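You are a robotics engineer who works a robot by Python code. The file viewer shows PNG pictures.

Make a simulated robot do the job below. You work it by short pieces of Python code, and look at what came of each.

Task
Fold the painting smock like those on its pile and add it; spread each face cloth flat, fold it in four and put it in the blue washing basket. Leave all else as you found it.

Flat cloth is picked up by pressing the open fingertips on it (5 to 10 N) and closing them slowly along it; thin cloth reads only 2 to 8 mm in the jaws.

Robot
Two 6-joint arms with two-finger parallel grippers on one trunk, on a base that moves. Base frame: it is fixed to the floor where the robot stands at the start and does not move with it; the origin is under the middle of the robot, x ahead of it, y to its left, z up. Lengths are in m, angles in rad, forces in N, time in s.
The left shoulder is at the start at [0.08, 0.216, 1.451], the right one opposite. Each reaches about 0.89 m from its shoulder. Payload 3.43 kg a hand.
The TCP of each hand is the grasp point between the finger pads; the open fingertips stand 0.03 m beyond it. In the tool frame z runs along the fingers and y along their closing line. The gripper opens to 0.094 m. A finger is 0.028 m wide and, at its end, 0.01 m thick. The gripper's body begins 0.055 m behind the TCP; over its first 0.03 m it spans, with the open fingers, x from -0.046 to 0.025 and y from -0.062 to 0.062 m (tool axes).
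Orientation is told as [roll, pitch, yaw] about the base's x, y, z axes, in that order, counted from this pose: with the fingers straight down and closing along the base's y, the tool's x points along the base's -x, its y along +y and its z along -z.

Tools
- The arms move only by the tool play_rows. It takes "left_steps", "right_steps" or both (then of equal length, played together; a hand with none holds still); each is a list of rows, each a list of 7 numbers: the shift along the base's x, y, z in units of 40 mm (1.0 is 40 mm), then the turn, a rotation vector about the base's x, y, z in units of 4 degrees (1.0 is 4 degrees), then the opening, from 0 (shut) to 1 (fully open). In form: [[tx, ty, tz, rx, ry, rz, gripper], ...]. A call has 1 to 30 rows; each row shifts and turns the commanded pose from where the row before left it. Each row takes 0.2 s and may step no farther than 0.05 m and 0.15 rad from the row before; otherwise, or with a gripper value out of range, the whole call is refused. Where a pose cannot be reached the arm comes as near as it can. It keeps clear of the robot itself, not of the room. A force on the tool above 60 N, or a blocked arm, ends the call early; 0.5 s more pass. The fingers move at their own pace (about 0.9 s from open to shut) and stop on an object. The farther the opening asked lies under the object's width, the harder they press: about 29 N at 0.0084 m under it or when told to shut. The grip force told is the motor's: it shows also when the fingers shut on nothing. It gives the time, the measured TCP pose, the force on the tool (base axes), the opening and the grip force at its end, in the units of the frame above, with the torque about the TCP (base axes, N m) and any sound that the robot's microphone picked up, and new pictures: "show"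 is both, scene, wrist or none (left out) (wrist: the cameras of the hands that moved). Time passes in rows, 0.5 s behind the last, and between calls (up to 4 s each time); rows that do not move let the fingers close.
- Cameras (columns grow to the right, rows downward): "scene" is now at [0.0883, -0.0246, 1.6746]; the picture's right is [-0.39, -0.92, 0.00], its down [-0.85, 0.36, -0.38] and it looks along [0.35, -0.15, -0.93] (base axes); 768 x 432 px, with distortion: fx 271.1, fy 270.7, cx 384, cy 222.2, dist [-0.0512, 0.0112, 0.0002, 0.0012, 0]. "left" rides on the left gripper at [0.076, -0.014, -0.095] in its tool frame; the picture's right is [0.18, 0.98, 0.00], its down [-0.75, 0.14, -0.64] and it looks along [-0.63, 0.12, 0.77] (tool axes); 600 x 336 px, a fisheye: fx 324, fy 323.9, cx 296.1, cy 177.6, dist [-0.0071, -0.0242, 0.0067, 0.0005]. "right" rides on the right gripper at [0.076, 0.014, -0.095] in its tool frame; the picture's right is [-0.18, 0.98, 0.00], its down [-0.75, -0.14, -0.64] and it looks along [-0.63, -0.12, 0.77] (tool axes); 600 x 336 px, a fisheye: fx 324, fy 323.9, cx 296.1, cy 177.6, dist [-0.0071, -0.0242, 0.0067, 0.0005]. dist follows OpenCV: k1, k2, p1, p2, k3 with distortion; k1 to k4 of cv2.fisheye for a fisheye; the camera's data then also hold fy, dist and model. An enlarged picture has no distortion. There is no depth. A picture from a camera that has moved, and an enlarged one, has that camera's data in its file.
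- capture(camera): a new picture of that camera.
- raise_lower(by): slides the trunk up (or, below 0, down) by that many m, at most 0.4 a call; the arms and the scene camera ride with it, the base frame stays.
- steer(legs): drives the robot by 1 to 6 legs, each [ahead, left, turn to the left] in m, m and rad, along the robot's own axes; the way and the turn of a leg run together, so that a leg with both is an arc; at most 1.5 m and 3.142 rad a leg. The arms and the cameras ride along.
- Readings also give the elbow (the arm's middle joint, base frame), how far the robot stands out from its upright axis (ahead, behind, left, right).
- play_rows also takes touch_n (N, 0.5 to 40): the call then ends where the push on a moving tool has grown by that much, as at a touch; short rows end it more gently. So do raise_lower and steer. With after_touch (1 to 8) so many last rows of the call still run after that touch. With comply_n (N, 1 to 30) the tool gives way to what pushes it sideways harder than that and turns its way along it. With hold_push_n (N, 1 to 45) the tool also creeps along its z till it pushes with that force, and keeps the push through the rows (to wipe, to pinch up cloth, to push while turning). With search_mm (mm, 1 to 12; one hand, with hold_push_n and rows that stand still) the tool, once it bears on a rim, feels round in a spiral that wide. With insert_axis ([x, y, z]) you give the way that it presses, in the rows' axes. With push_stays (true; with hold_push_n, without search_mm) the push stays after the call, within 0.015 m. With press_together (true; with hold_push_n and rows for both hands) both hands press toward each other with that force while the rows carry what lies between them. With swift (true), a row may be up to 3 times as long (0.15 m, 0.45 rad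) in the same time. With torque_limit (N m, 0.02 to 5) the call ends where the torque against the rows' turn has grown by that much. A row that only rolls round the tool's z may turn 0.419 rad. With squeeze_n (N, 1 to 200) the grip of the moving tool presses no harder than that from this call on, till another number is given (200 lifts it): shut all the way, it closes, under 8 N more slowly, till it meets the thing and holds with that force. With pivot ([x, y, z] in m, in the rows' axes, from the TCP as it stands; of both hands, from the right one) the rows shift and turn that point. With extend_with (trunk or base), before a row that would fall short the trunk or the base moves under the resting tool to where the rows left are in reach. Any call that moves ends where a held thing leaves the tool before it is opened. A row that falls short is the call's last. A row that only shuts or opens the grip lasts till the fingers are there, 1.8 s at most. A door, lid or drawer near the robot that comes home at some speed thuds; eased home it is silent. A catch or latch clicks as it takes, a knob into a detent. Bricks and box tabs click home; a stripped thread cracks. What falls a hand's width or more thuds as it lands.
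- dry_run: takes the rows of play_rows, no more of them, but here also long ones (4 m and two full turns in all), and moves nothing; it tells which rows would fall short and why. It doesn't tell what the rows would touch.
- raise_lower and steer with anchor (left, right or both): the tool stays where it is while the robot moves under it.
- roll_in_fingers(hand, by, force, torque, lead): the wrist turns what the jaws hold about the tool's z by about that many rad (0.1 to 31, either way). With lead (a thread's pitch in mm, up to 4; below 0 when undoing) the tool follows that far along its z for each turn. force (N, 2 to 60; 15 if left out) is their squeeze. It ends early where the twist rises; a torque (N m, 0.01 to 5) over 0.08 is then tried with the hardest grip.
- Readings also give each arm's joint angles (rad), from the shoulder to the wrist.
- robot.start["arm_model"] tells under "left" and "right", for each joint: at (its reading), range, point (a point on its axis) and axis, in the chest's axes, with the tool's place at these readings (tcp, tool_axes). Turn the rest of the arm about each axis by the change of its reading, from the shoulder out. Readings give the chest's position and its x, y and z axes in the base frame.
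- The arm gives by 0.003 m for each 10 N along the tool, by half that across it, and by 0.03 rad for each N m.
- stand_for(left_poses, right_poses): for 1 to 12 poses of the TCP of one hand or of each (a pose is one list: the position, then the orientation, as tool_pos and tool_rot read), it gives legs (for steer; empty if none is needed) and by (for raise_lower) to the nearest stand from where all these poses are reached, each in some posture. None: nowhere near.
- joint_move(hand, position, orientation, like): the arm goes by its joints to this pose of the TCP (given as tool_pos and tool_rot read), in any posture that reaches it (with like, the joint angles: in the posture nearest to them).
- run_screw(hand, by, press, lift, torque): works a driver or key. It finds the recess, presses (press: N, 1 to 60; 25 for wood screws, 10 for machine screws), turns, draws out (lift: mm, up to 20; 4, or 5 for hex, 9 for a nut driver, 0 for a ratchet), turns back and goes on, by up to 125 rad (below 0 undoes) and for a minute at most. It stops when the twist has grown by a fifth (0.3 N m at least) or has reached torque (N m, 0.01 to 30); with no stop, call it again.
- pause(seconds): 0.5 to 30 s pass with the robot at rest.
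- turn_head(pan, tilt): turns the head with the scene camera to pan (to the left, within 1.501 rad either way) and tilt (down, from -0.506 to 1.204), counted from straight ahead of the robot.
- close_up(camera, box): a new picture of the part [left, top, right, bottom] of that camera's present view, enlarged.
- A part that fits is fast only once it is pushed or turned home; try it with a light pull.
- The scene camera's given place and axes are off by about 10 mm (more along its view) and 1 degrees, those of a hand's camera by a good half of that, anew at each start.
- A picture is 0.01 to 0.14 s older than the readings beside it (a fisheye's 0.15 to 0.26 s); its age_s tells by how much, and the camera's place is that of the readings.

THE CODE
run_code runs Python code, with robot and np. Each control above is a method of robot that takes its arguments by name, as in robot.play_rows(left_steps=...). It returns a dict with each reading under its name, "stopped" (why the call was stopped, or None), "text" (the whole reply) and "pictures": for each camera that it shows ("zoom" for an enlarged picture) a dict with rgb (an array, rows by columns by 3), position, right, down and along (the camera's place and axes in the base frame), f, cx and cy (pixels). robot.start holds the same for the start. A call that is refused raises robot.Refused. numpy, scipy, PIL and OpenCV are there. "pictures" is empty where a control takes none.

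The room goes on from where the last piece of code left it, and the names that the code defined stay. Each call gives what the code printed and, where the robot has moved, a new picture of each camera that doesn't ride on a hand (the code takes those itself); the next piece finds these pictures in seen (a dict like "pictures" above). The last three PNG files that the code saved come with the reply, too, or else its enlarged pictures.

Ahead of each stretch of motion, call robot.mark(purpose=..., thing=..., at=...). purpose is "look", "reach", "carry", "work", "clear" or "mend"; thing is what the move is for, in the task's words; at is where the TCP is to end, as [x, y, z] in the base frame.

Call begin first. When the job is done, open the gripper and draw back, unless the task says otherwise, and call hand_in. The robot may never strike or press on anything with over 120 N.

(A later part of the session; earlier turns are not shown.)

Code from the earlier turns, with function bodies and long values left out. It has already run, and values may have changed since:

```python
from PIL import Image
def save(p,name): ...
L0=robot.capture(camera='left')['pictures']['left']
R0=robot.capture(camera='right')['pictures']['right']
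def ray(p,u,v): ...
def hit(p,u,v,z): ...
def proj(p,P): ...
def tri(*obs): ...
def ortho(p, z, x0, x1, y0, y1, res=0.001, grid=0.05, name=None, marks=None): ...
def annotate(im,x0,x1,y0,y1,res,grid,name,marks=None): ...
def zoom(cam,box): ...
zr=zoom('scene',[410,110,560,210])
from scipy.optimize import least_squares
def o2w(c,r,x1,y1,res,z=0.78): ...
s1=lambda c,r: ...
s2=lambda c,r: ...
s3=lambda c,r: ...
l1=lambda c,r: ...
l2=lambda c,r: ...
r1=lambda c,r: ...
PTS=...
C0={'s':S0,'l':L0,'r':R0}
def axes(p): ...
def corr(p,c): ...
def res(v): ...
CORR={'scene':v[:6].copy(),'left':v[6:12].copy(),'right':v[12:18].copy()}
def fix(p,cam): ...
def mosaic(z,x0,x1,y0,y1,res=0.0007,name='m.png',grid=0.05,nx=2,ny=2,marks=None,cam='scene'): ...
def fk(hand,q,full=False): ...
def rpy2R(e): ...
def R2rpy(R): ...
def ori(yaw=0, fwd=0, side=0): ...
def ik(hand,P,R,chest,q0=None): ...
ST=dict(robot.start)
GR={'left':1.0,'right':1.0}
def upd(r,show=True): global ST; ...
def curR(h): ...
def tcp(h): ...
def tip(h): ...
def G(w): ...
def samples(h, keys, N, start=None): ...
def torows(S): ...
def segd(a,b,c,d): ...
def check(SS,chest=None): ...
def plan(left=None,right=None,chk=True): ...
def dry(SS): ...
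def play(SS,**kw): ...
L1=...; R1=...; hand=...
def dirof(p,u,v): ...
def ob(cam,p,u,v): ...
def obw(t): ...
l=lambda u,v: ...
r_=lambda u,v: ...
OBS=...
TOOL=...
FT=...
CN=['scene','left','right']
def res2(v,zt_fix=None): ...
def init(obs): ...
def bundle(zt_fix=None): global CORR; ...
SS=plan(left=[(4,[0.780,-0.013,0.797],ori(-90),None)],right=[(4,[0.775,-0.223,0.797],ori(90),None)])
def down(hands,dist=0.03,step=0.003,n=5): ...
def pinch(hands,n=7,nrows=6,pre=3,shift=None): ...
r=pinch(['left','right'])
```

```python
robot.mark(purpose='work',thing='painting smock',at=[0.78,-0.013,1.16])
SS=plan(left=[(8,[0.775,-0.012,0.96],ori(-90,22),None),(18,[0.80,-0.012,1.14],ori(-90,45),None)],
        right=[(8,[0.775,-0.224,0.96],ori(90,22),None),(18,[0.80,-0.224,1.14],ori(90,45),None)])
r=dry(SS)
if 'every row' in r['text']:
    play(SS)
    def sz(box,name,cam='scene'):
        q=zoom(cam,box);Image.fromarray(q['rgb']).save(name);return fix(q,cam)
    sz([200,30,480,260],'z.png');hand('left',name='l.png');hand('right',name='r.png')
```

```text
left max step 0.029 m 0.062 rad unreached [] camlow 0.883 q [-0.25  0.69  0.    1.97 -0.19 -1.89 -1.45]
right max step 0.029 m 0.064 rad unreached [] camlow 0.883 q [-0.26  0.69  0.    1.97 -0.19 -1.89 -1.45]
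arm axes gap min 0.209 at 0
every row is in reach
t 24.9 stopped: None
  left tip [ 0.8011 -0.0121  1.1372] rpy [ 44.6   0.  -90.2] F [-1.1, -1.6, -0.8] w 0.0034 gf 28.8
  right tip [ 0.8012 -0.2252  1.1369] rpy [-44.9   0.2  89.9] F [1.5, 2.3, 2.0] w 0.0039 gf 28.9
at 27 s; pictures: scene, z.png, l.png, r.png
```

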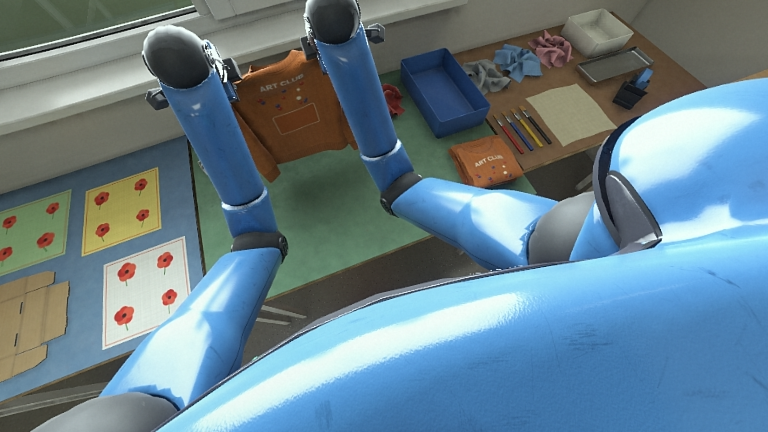

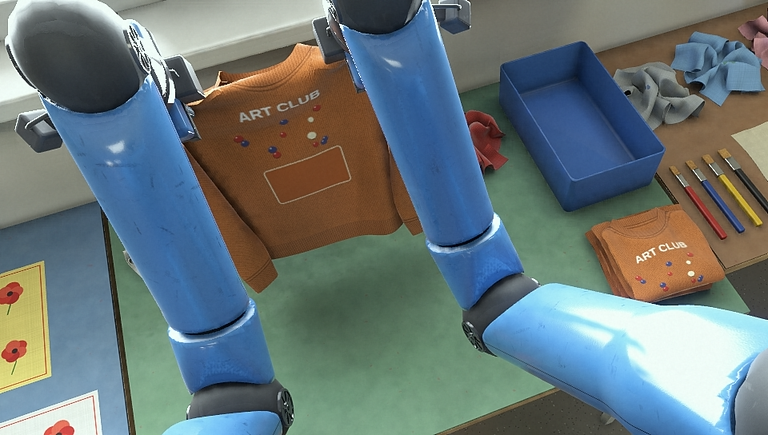

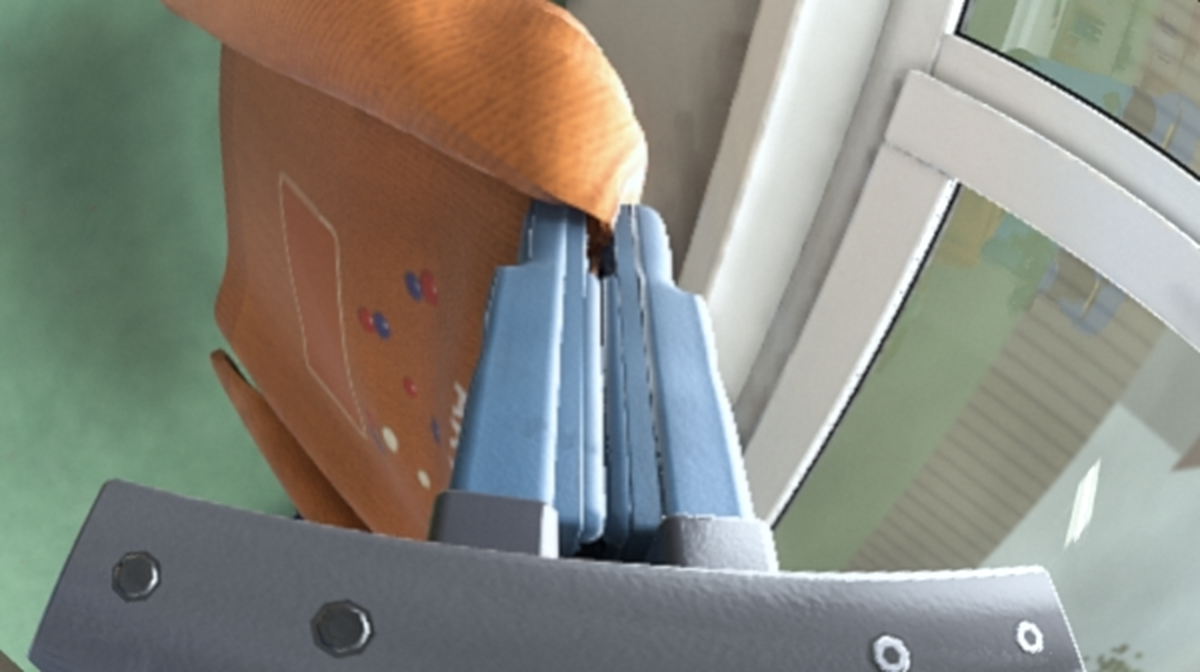

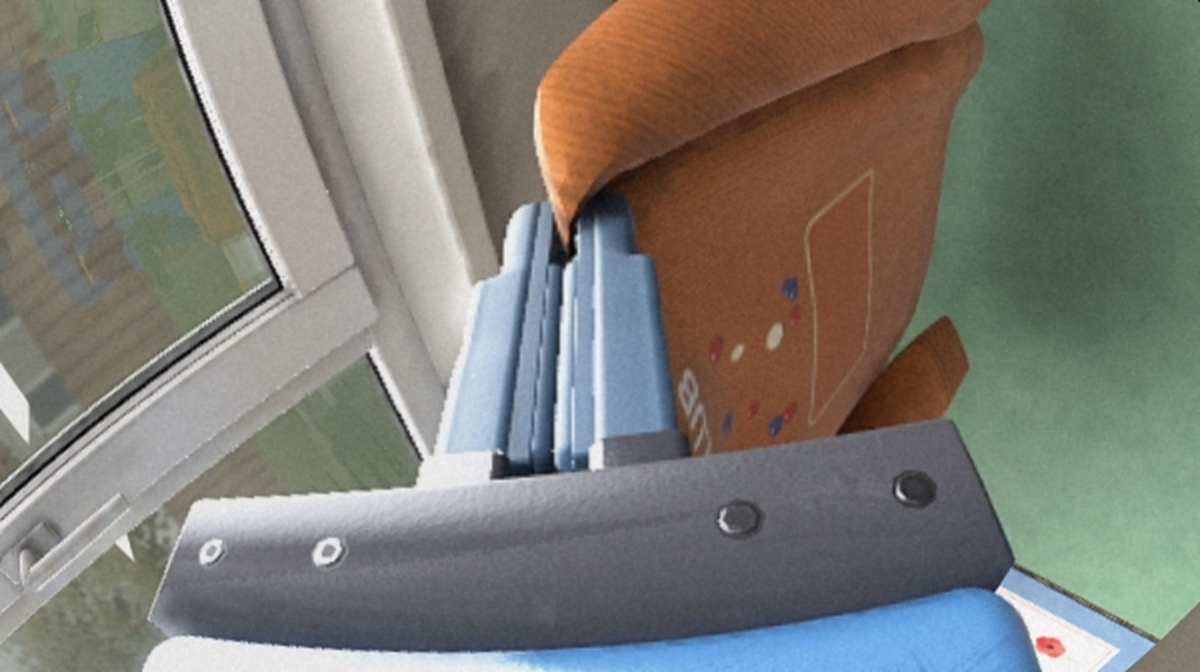

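```python
OBS_ok=True
v=bundle(0.7795); ZT=0.7795
Z=sz([200,30,480,260],'z.png');L3=fix(hand('left'),'left');R3=fix(hand('right'),'right')
print('left cuff',tri((Z,257,293),(R3,947/2,317/2)),tri((Z,277,275),(R3,968/2,368/2)))
print('pocket LB',tri((Z,276,203),(L3,281/2,173/2),(R3,812/2,428/2)))
print('pocket RB',tri((Z,351,181),(L3,310/2,370/2),(R3,873/2,170/2)))
print('hem R',tri((Z,398,231),(L3,217/2,318/2)))
print('right cuff',tri((Z,415,235),(L3,213/2,353/2)))
Sc=fix(robot.capture(camera='scene')['pictures']['scene'],'scene')
ortho(Sc,ZT,0.35,1.15,-0.85,0.35,0.001,0.05,'m.png')
```

```text
[[ 0.0003 -0.0011 -0.0025  0.0176 -0.0267  0.0077]
 [ 0.0006 -0.0011  0.0146 -0.0001 -0.0007  0.0106]
 [ 0.002   0.0024  0.0001 -0.005   0.0078 -0.0031]] [0.77938604 0.78375393 0.013503  ] 46.52192124358487 [ 0.1  1.  -0.3  0.2  1.3 -0.3 -0.1 -0.3 -0.2  0.1 -0.1  0.  -0.2 -0.
 -0.1  0.1  0.2  0.   0.3 -0.3  0.1 -0.4  0.  -0.3]
left cuff (array([0.8072, 0.0456, 0.7632]), [0.0062, 0.0062]) (array([ 0.7534, -0.0115,  0.8705]), [0.0038, 0.0038])
pocket LB (array([ 0.7925, -0.053 ,  0.9923]), [0.0205, 0.0042, 0.0214])
pocket RB (array([ 0.802 , -0.175 ,  0.9608]), [0.005, 0.0036, 0.0024])
hem R (array([ 0.7878, -0.224 ,  0.8266]), [0.001, 0.001])
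right cuff (array([ 0.7765, -0.2521,  0.8209]), [0.0033, 0.0033])
at 27 s; pictures: z.png, m.png
```

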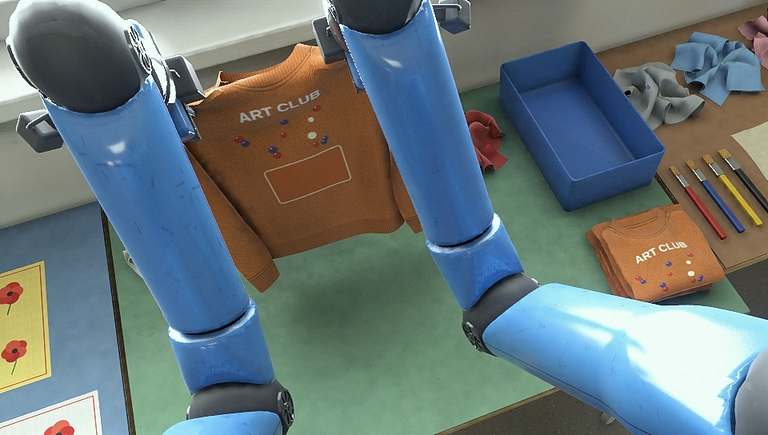

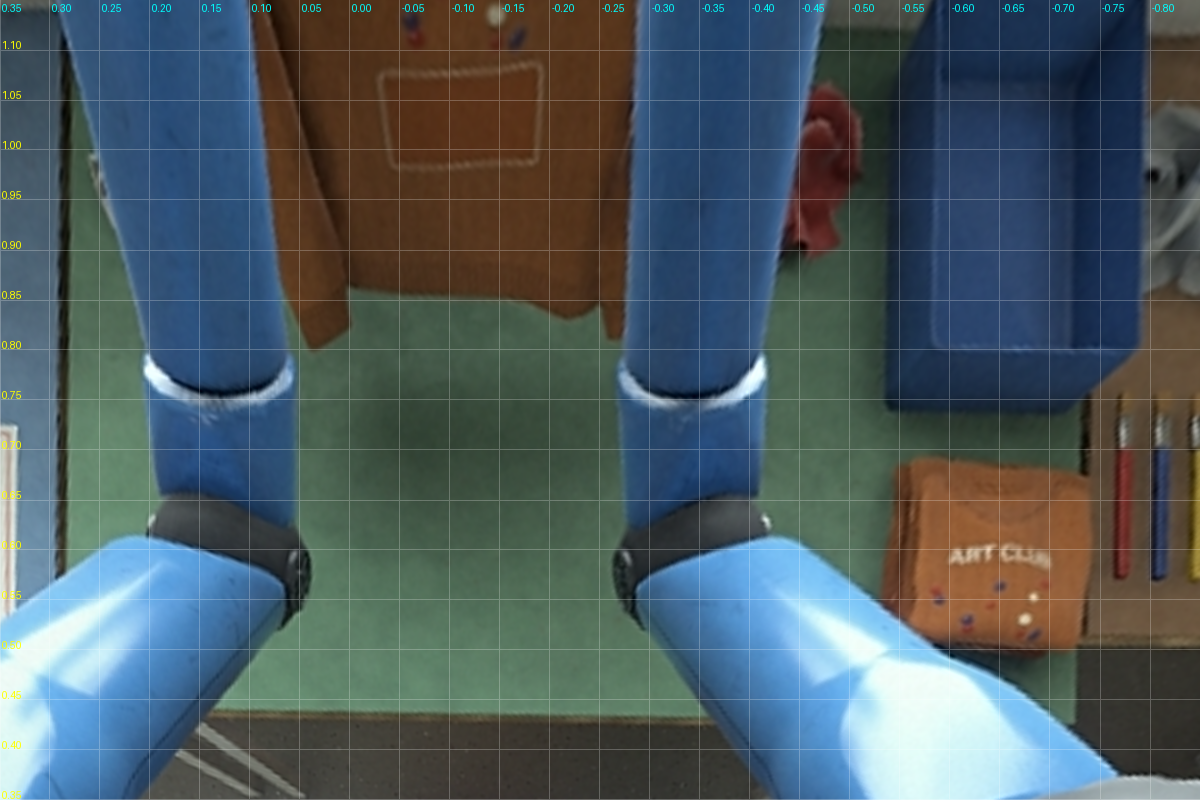

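```python
robot.mark(purpose='work',thing='painting smock',at=[0.465,-0.012,0.82])
def both(keys,yl,yr):
    return dict(left=[(t,[x,yl,z],ori(-90,f),g) for t,x,z,f,g in keys],right=[(t,[x,yr,z],ori(90,f),g) for t,x,z,f,g in keys])
SS=plan(**both([(4,0.785,1.105,45,None),(8,0.735,1.05,45,None),(17,0.585,0.885,40,None),(25,0.48,0.795,35,None)],-0.012,-0.224))
r=dry(SS)
if 'every row' in r['text']:
    play(SS)
    sz([230,120,450,290],'z.png');hand('left',name='l.png');hand('right',name='r.png')
```

```text
left max step 0.027 m 0.014 rad unreached [] camlow 0.872 q [-0.68 -0.51  0.    2.28 -0.39 -1.29 -0.87]
right max step 0.027 m 0.014 rad unreached [] camlow 0.872 q [-0.69 -0.51  0.    2.28 -0.39 -1.29 -0.86]
arm axes gap min 0.212 at 20
every row is in reach
t 32.4 stopped: None
  left tip [ 0.4798 -0.0124  0.795 ] rpy [ 35.2   0.1 -89.8] F [1.6, -1.6, 1.5] w 0.0034 gf 28.5
  right tip [ 0.4794 -0.2238  0.7953] rpy [-35.3   0.1  90. ] F [1.5, 2.0, 3.2] w 0.0036 gf 28.8
at 33 s; pictures: scene, z.png, l.png, r.png
```

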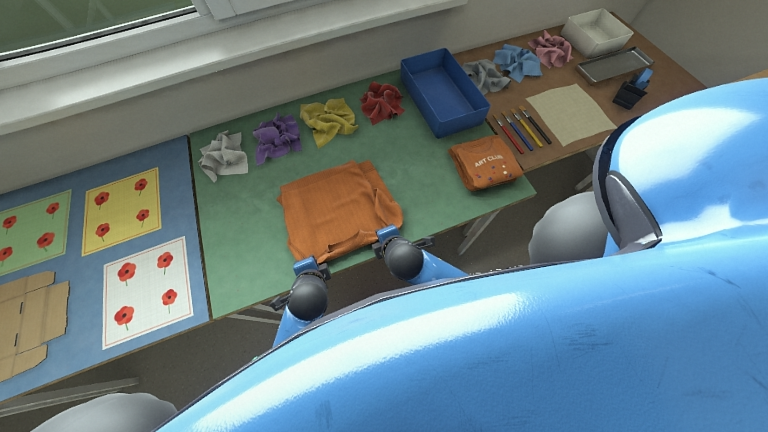

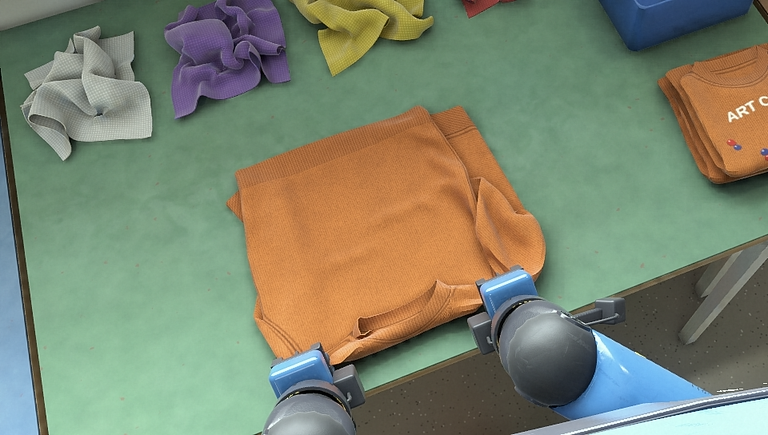

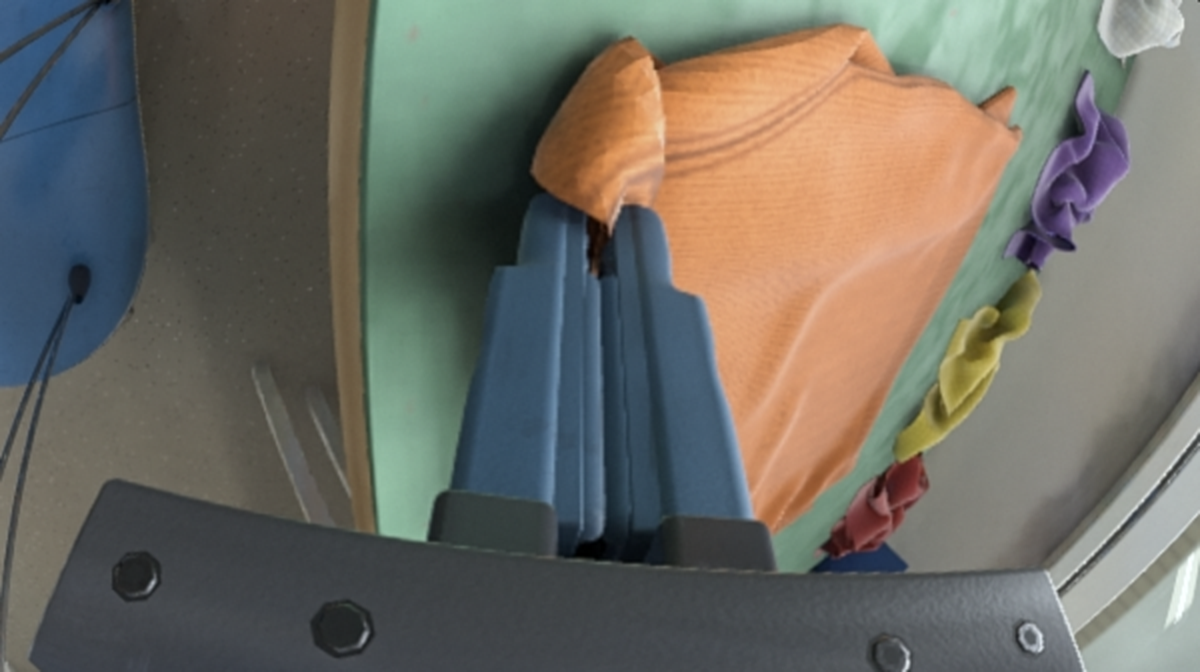

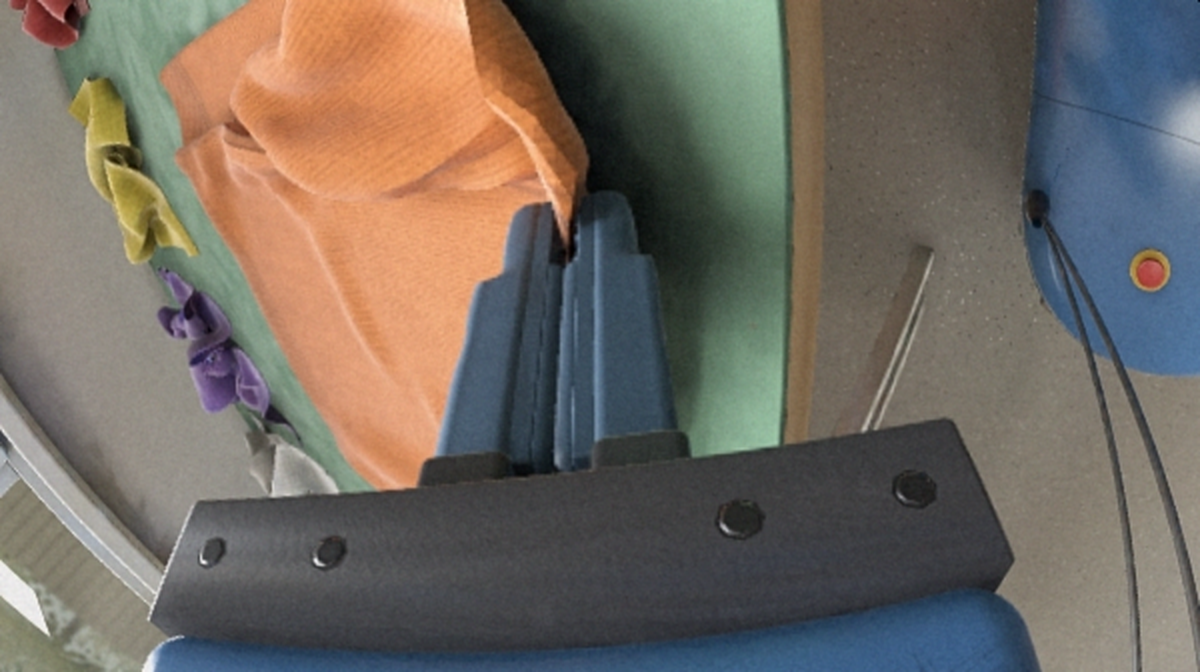

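```python
print(ST['t'],tip('left'),tip('right'),GR)
robot.mark(purpose='clear',thing='painting smock',at=[0.43,0.03,0.88])
SS=plan(left=[(4,[0.478,-0.012,0.802],None,G(0.03)),(7,[0.45,-0.012,0.82],None,None),(12,[0.44,0.03,0.87],ori(-90,25),None)],
        right=[(4,[0.478,-0.224,0.802],None,G(0.03)),(7,[0.45,-0.224,0.82],None,None),(12,[0.44,-0.27,0.87],ori(90,25),None)])
r=dry(SS)
if 'every row' in r['text']:
    play(SS)
    im,zz=mosaic(ZT+0.004,0.38,0.9,-0.42,0.18,0.0005,'m.png',nx=1,ny=2)
    hand('left',name='l.png');hand('right',name='r.png')
```

```text
32.4 [ 0.47978393 -0.01238534  0.79497955] [ 0.47943326 -0.22384544  0.79531417] {'left': 0.0, 'right': 0.0}
left max step 0.019 m 0.053 rad unreached [(11, 7), (12, 12)] camlow 0.872 q [-0.49 -0.51  0.    2.56 -0.21 -1.67 -1.14]
right max step 0.019 m 0.053 rad unreached [(11, 8), (12, 12)] camlow 0.872 q [-0.48 -0.51  0.    2.56 -0.21 -1.66 -1.15]
arm axes gap min 0.210 at 0
left hand would fall short: row 11, 12 (row 11: joint 3 at its end (1 is at the shoulder); short by 0.008 m and 0.017 rad; the last pose is in reach with the trunk moved by 0.05 m; with extend_with the robot looks for a place from which the rows are in reach)
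right hand would fall short: row 11, 12 (row 11: joint 3 at its end (1 is at the shoulder); short by 0.009 m and 0.017 rad; the last pose is in reach with the trunk moved by 0.05 m; with extend_with the robot looks for a place from which the rows are in reach)
at 33 s; pictures: scene
```

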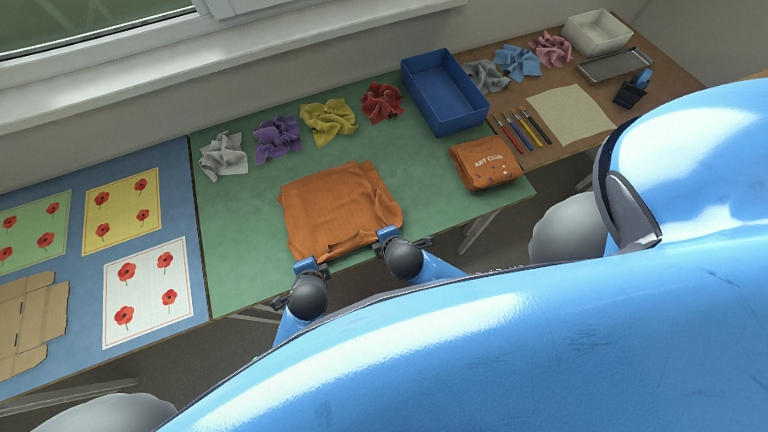

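```python
import time;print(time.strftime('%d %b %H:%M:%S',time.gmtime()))
def go(SS,**kw):
    r=dry(SS)
    if 'every row' in r['text']: return play(SS,**kw)
    raise RuntimeError('not in reach')
SS=plan(left=[(4,[0.478,-0.012,0.802],None,G(0.03)),(7,[0.452,-0.012,0.817],None,None),(11,[0.455,0.03,0.85],ori(-90,25),None)],
        right=[(4,[0.478,-0.224,0.802],None,G(0.03)),(7,[0.452,-0.224,0.817],None,None),(11,[0.455,-0.27,0.85],ori(90,25),None)])
go(SS)
im,zz=mosaic(ZT+0.004,0.38,0.9,-0.42,0.18,0.0005,'m.png',nx=1,ny=2)
hand('left',name='l.png');hand('right',name='r.png');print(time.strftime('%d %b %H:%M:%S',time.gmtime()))
```

```text
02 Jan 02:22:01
left max step 0.019 m 0.061 rad unreached [] camlow 0.872 q [-0.43 -0.51  0.    2.52 -0.18 -1.61 -1.18]
right max step 0.020 m 0.062 rad unreached [] camlow 0.872 q [-0.42 -0.51  0.    2.52 -0.17 -1.61 -1.19]
arm axes gap min 0.210 at 0
every row is in reach
t 36.0 stopped: None
  left tip [0.456  0.0298 0.8489] rpy [ 25.1  -0.2 -89.9] F [0.3, -1.0, 2.3] w 0.0302 gf 0.0
  right tip [ 0.4551 -0.2703  0.8502] rpy [-25.1   0.   90.2] F [3.4, 0.9, 1.4] w 0.0299 gf 0.0
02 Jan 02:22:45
at 36 s; pictures: scene, m.png, l.png, r.png
```

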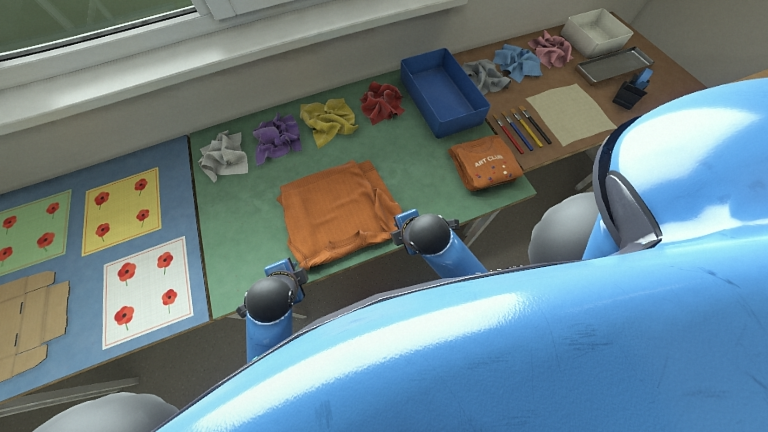

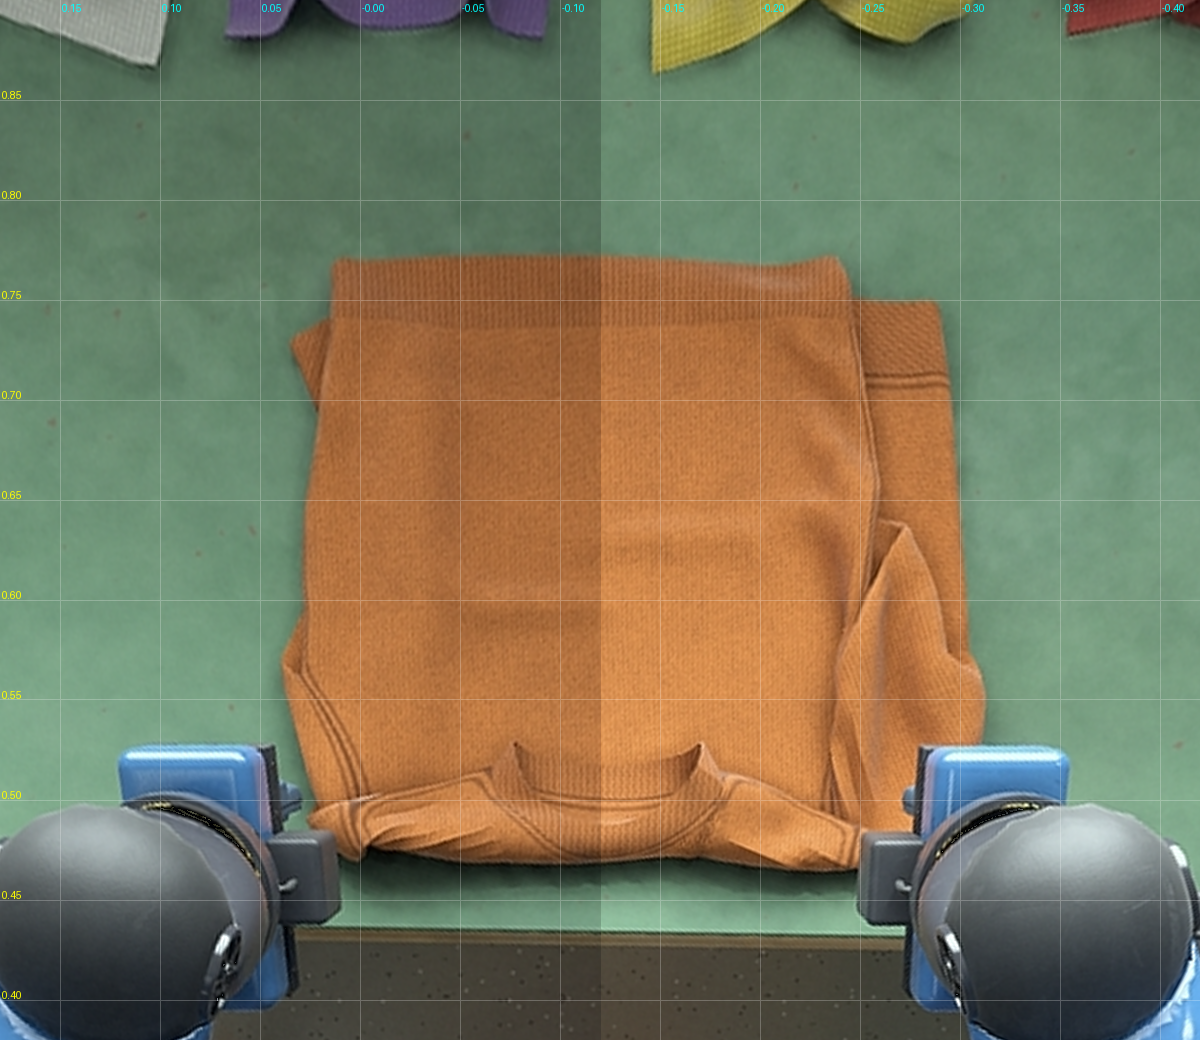

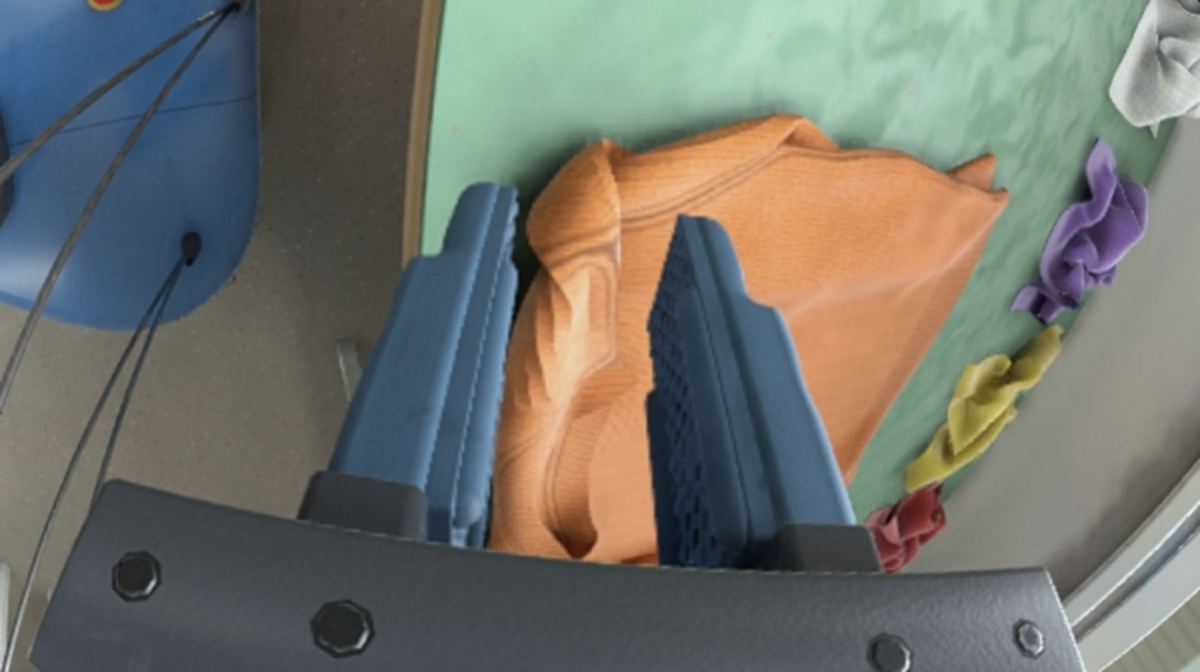

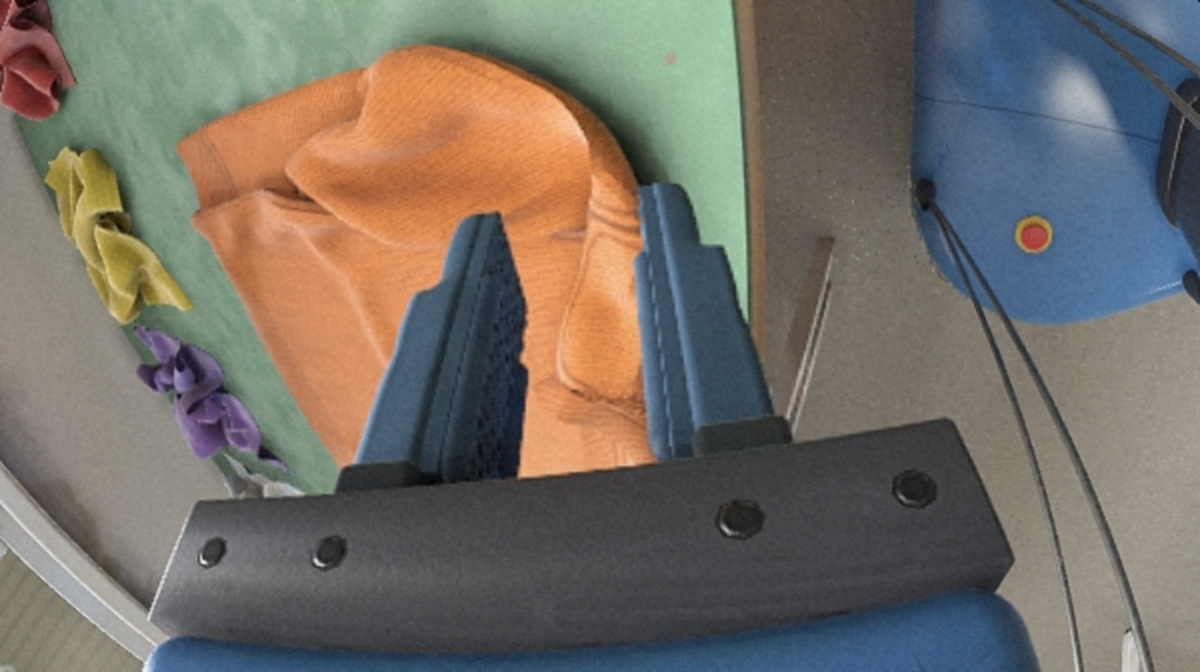

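```python
Za=sz([265,180,345,275],'z1.png');Zb=sz([340,160,420,255],'z2.png');Zc=sz([220,40,520,290],'z3.png','left')
L4=fix(hand('left'),'left');R4=fix(hand('right'),'right')
```

```text
at 36 s; pictures: z1.png, z2.png, z3.png
```

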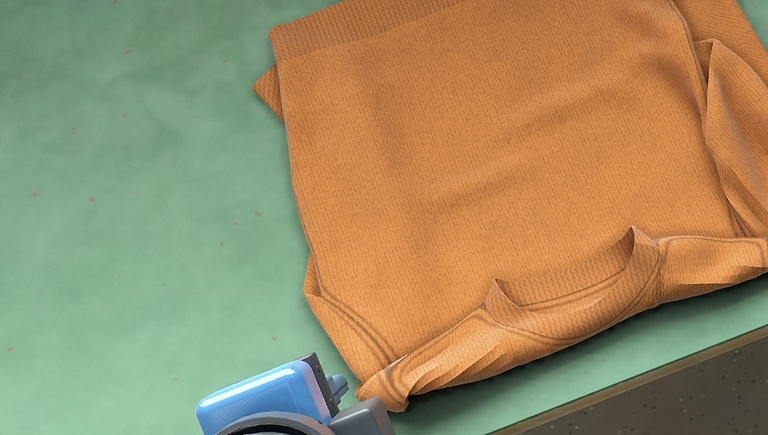

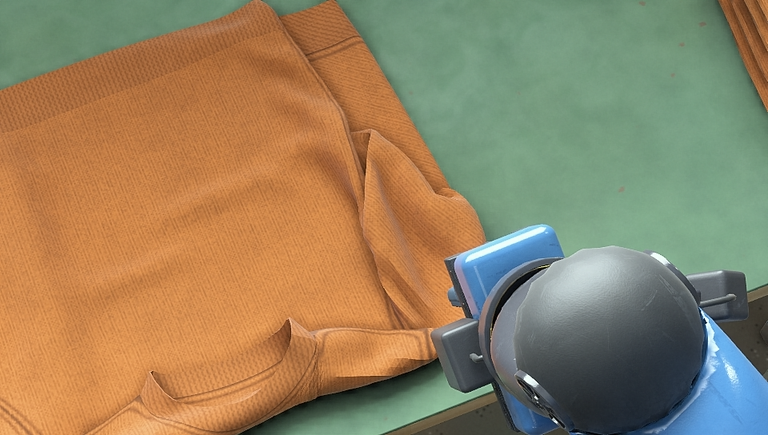

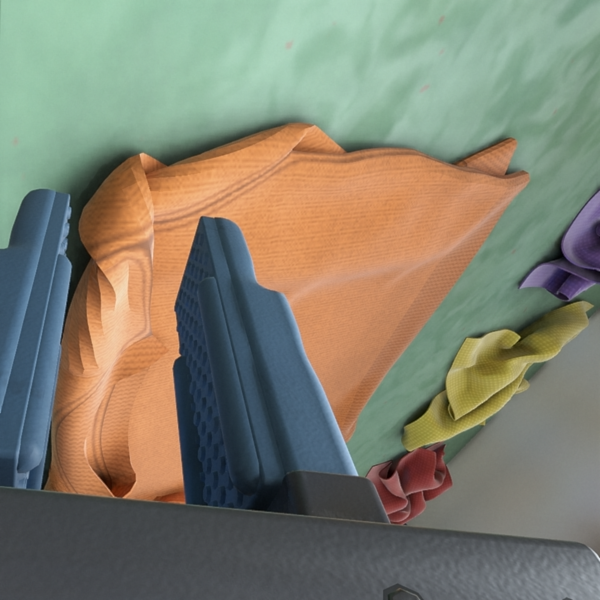

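```python
robot.mark(purpose='work',thing='painting smock',at=[0.42,-0.06,0.82])
def ks(y,yaw,y0): return [(5,[0.535,0.7*y+0.3*y0,0.835],ori(yaw,12),G(0.015)),(9,[0.56,y,0.793],ori(yaw,0),G(0.015)),(11,[0.54,y,0.789],None,None),(21,[0.415,y,0.789],None,None),(25,[0.405,0.6*y+0.4*y0,0.825],ori(yaw,8),None)]
SS=plan(left=ks(-0.058,-90,0.03),right=ks(-0.184,90,-0.27));go(SS)
im,zz=mosaic(ZT+0.004,0.35,0.85,-0.42,0.18,0.0005,'m.png',nx=1,ny=2)
hand('left',name='l.png');hand('right',name='r.png');
```

```text
left max step 0.028 m 0.069 rad unreached [] camlow 0.889 q [-0.64 -0.37  0.    2.42 -0.09 -1.93 -0.97]
right max step 0.028 m 0.069 rad unreached [] camlow 0.889 q [-0.62 -0.38  0.    2.42 -0.09 -1.93 -0.98]
arm axes gap min 0.126 at 9
every row is in reach
t 41.4 stopped: None
  left tip [ 0.4045 -0.0225  0.8255] rpy [  7.9  -0.2 -90.1] F [-0.1, 0.0, -1.6] w 0.0151 gf 0.0
  right tip [ 0.4058 -0.2185  0.825 ] rpy [-7.6  0.1 89.6] F [1.6, 1.0, -0.5] w 0.0148 gf 0.1
at 42 s; pictures: scene, m.png, l.png, r.png
```

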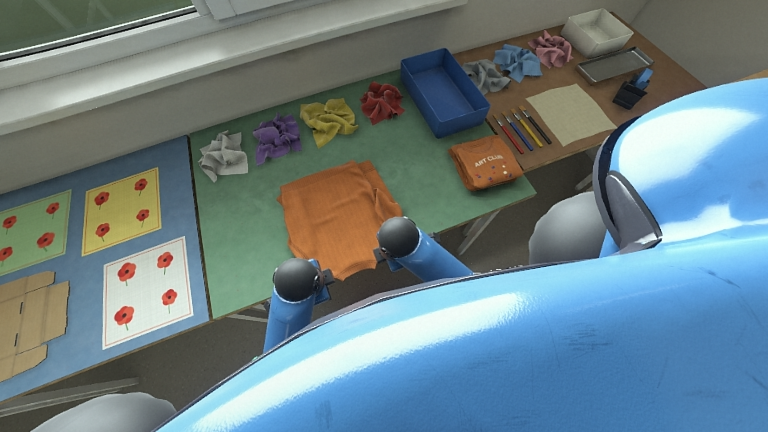

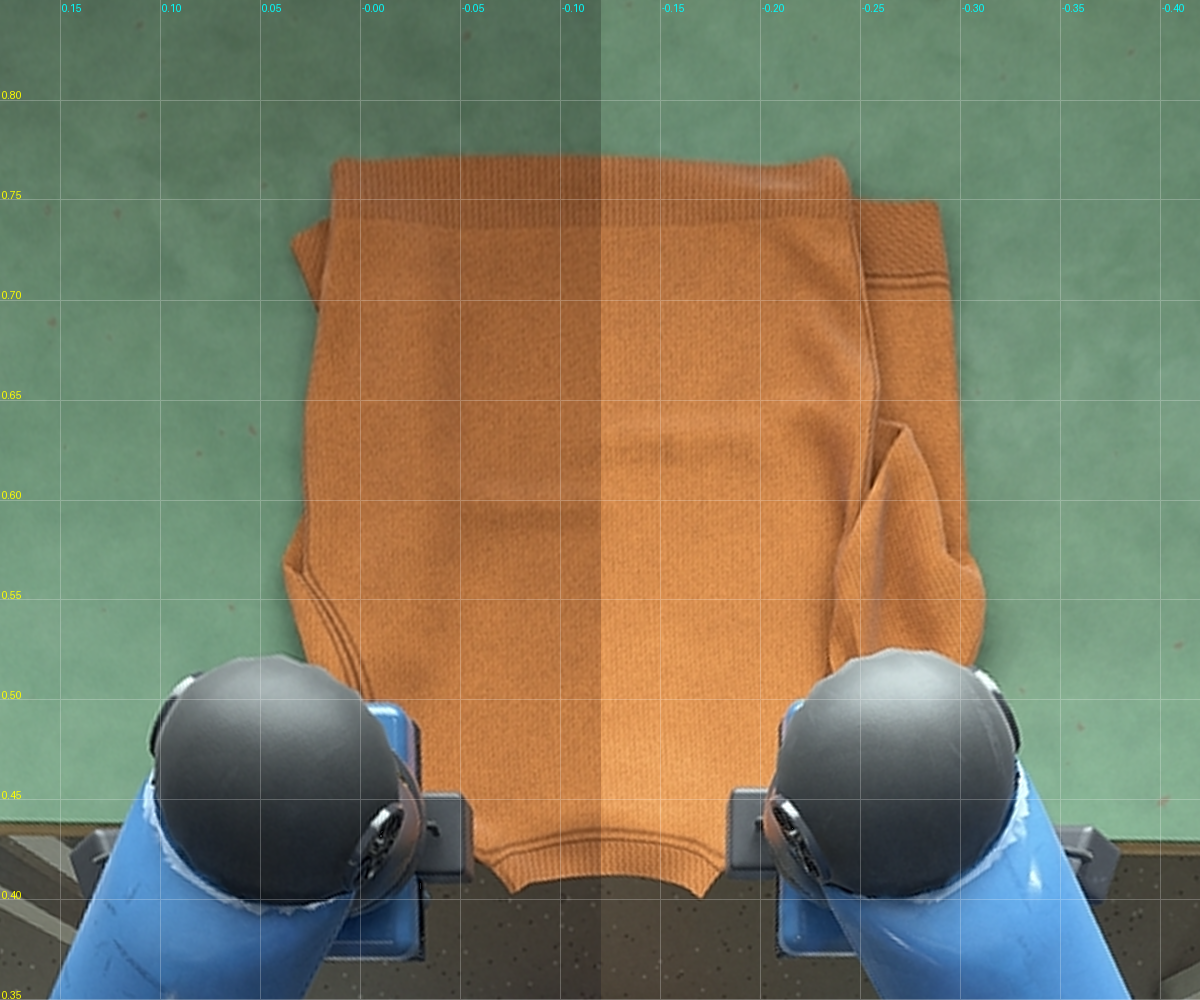

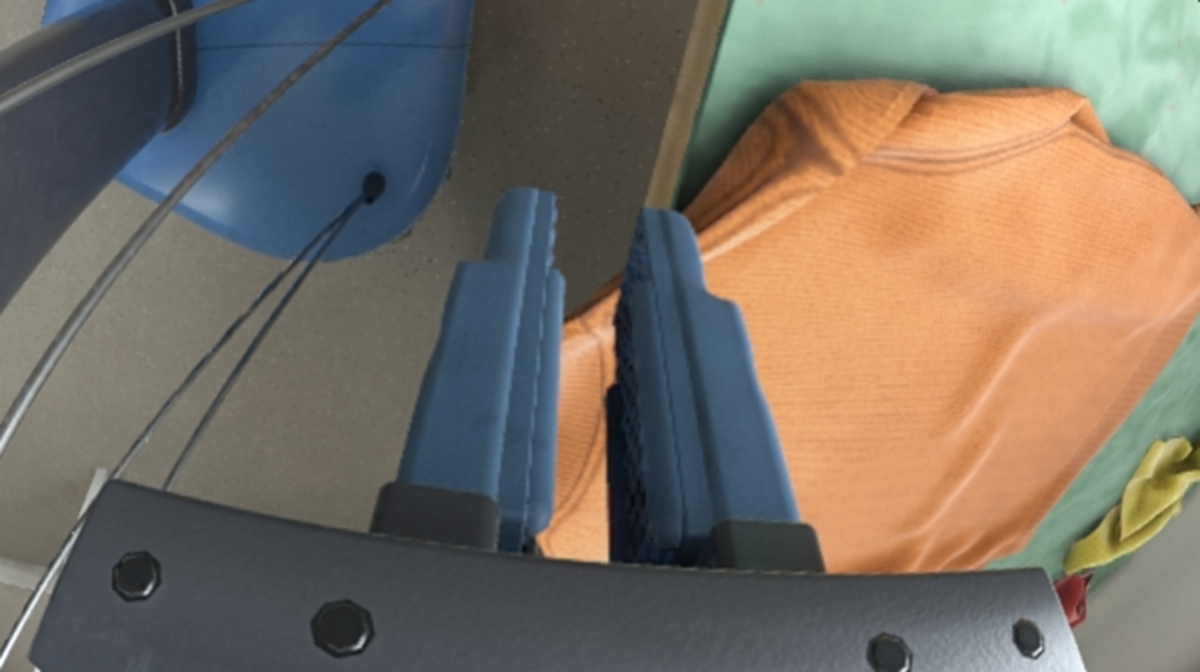

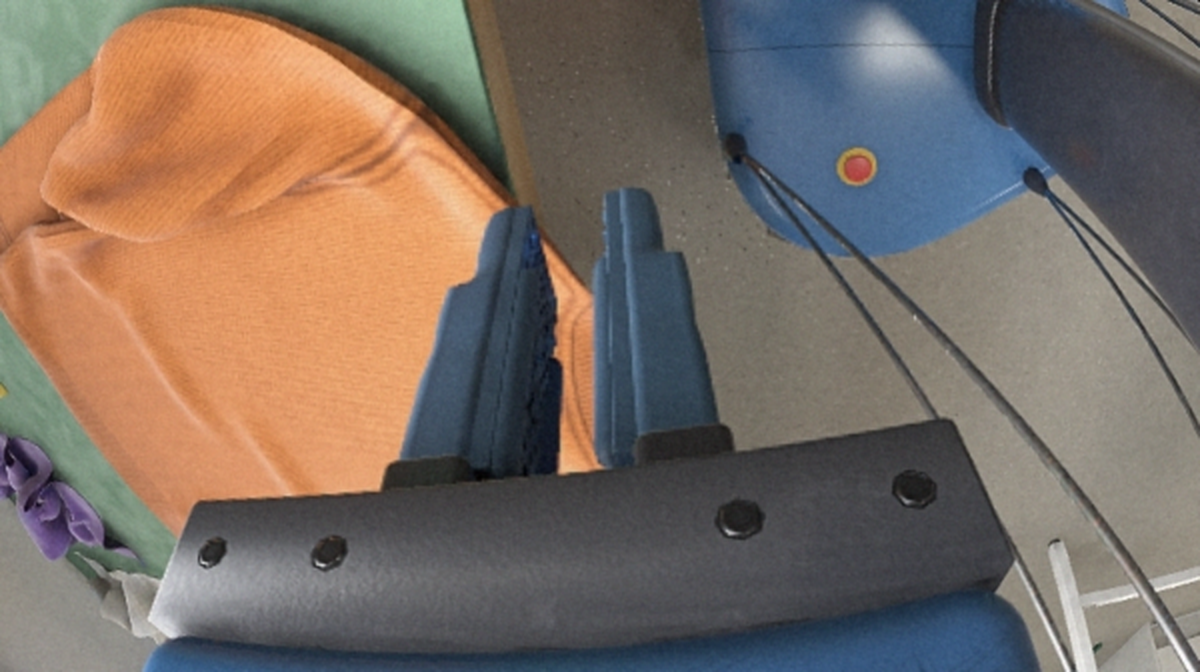

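```python
L5=fix(hand('left'),'left');R5=fix(hand('right'),'right')
print('cap end',tri((L4,605/2,141/2),(L5,932/2,88/2)),'armpit',tri((L4,795/2,116/2),(L5,1078/2,92/2)))
a=ortho(L5,0.792,0.40,0.70,-0.12,0.1,0.0004);b=ortho(R5,0.792,0.40,0.70,-0.36,-0.12,0.0004)
annotate(np.concatenate([a,b],1),0.40,0.70,-0.36,0.1,0.0004,0.02,'ol.png')
Zp=sz([440,125,535,200],'z.png')
Z0=fix(zr,'scene')
ortho(Zp,0.826,0.44,0.72,-0.76,-0.48,0.0004,0.02,'op.png')
```

```text
cap end (array([0.4958, 0.0249, 0.7862]), [0.0047, 0.0047]) armpit (array([0.5674, 0.0405, 0.7836]), [0.0005, 0.0005])
at 42 s; pictures: ol.png, z.png, op.png
```

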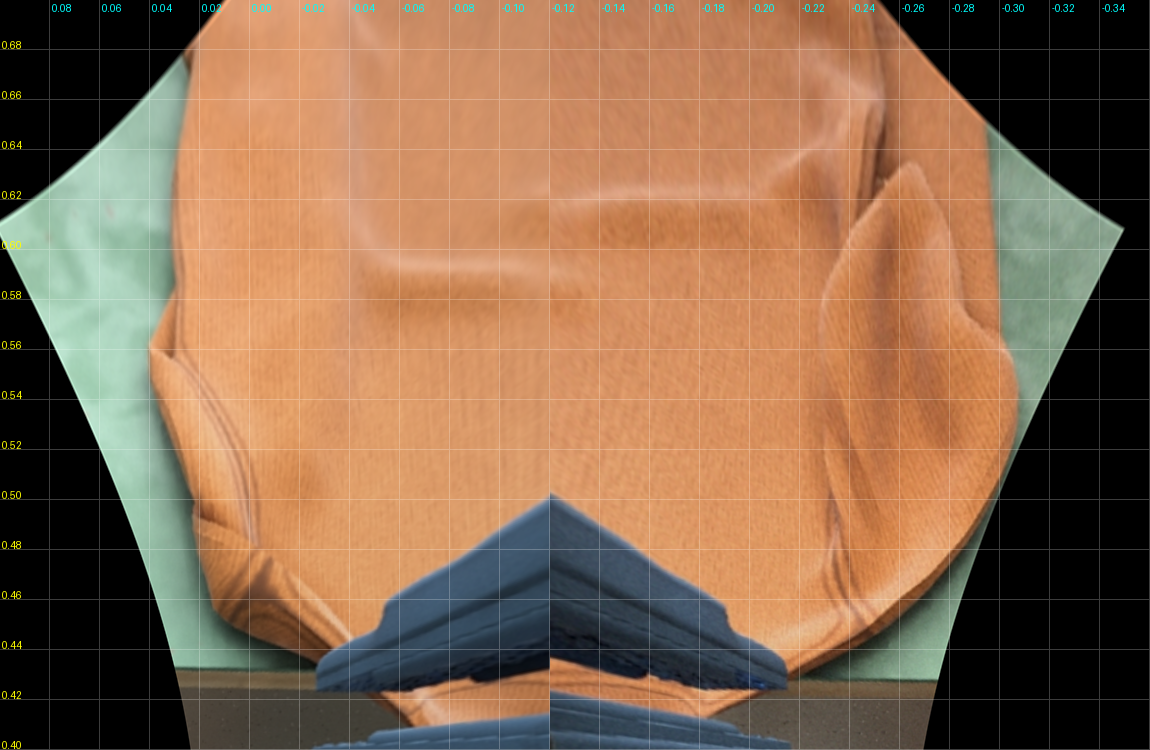

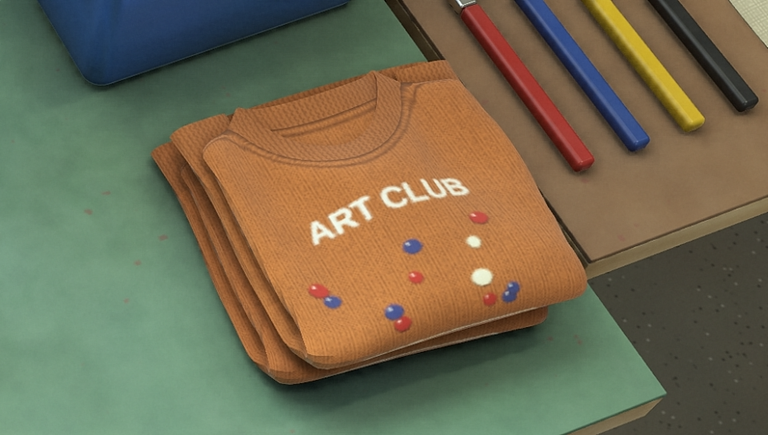

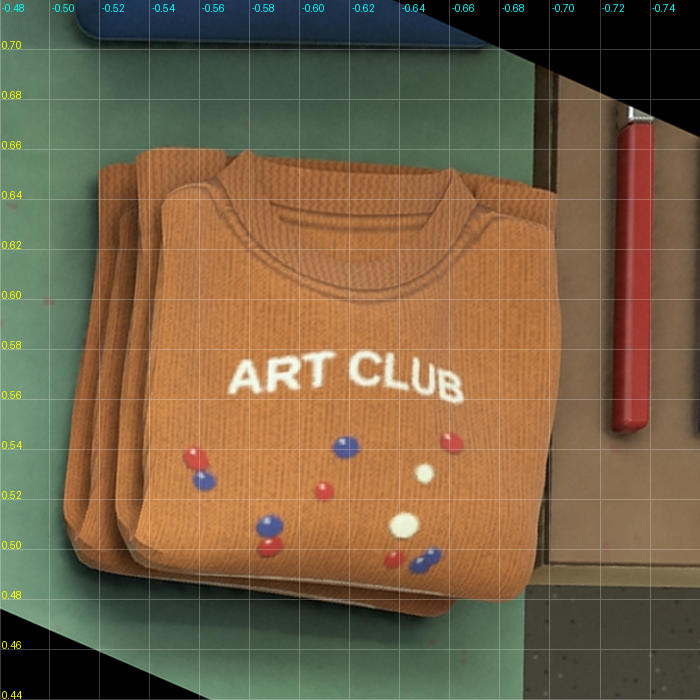

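```python
robot.mark(purpose='reach',thing='painting smock',at=[0.505,0.025,0.83])
SS=plan(left=[(7,[0.46,0.02,0.84],ori(-90,5,-18),G(0.04)),(14,[0.505,0.009,0.825],ori(-90,0,-30),G(0.04)),(18,[0.505,0.009,0.812],None,None)],
        right=[(7,[0.57,-0.13,0.85],ori(90,12),G(0.035)),(14,[0.705,0.004,0.825],ori(90,2),G(0.035)),(18,[0.717,0.011,0.80],ori(90,0),None)]);go(SS)
L6=fix(hand('left',name='l.png'),'left');R6=fix(hand('right',name='r.png'),'right')
```

```text
left max step 0.015 m 0.060 rad unreached [] camlow 0.857 q [ 0.1  -0.14  0.    2.09  0.56 -1.95 -1.46]
right max step 0.035 m 0.034 rad unreached [] camlow 0.900 q [-0.6   0.85  0.    0.67  0.   -1.53 -0.97]
arm axes gap min 0.187 at 10
every row is in reach
t 46.2 stopped: None
  left tip [0.5055 0.0089 0.8121] rpy [ -0.1 -29.8 -89.9] F [-0.4, 0.9, 0.1] w 0.0403 gf 0.0
  right tip [0.7173 0.0109 0.7998] rpy [ 0.  -0.2 90.3] F [1.8, -1.4, 1.2] w 0.0354 gf 0.1
at 46 s; pictures: scene, l.png, r.png
```

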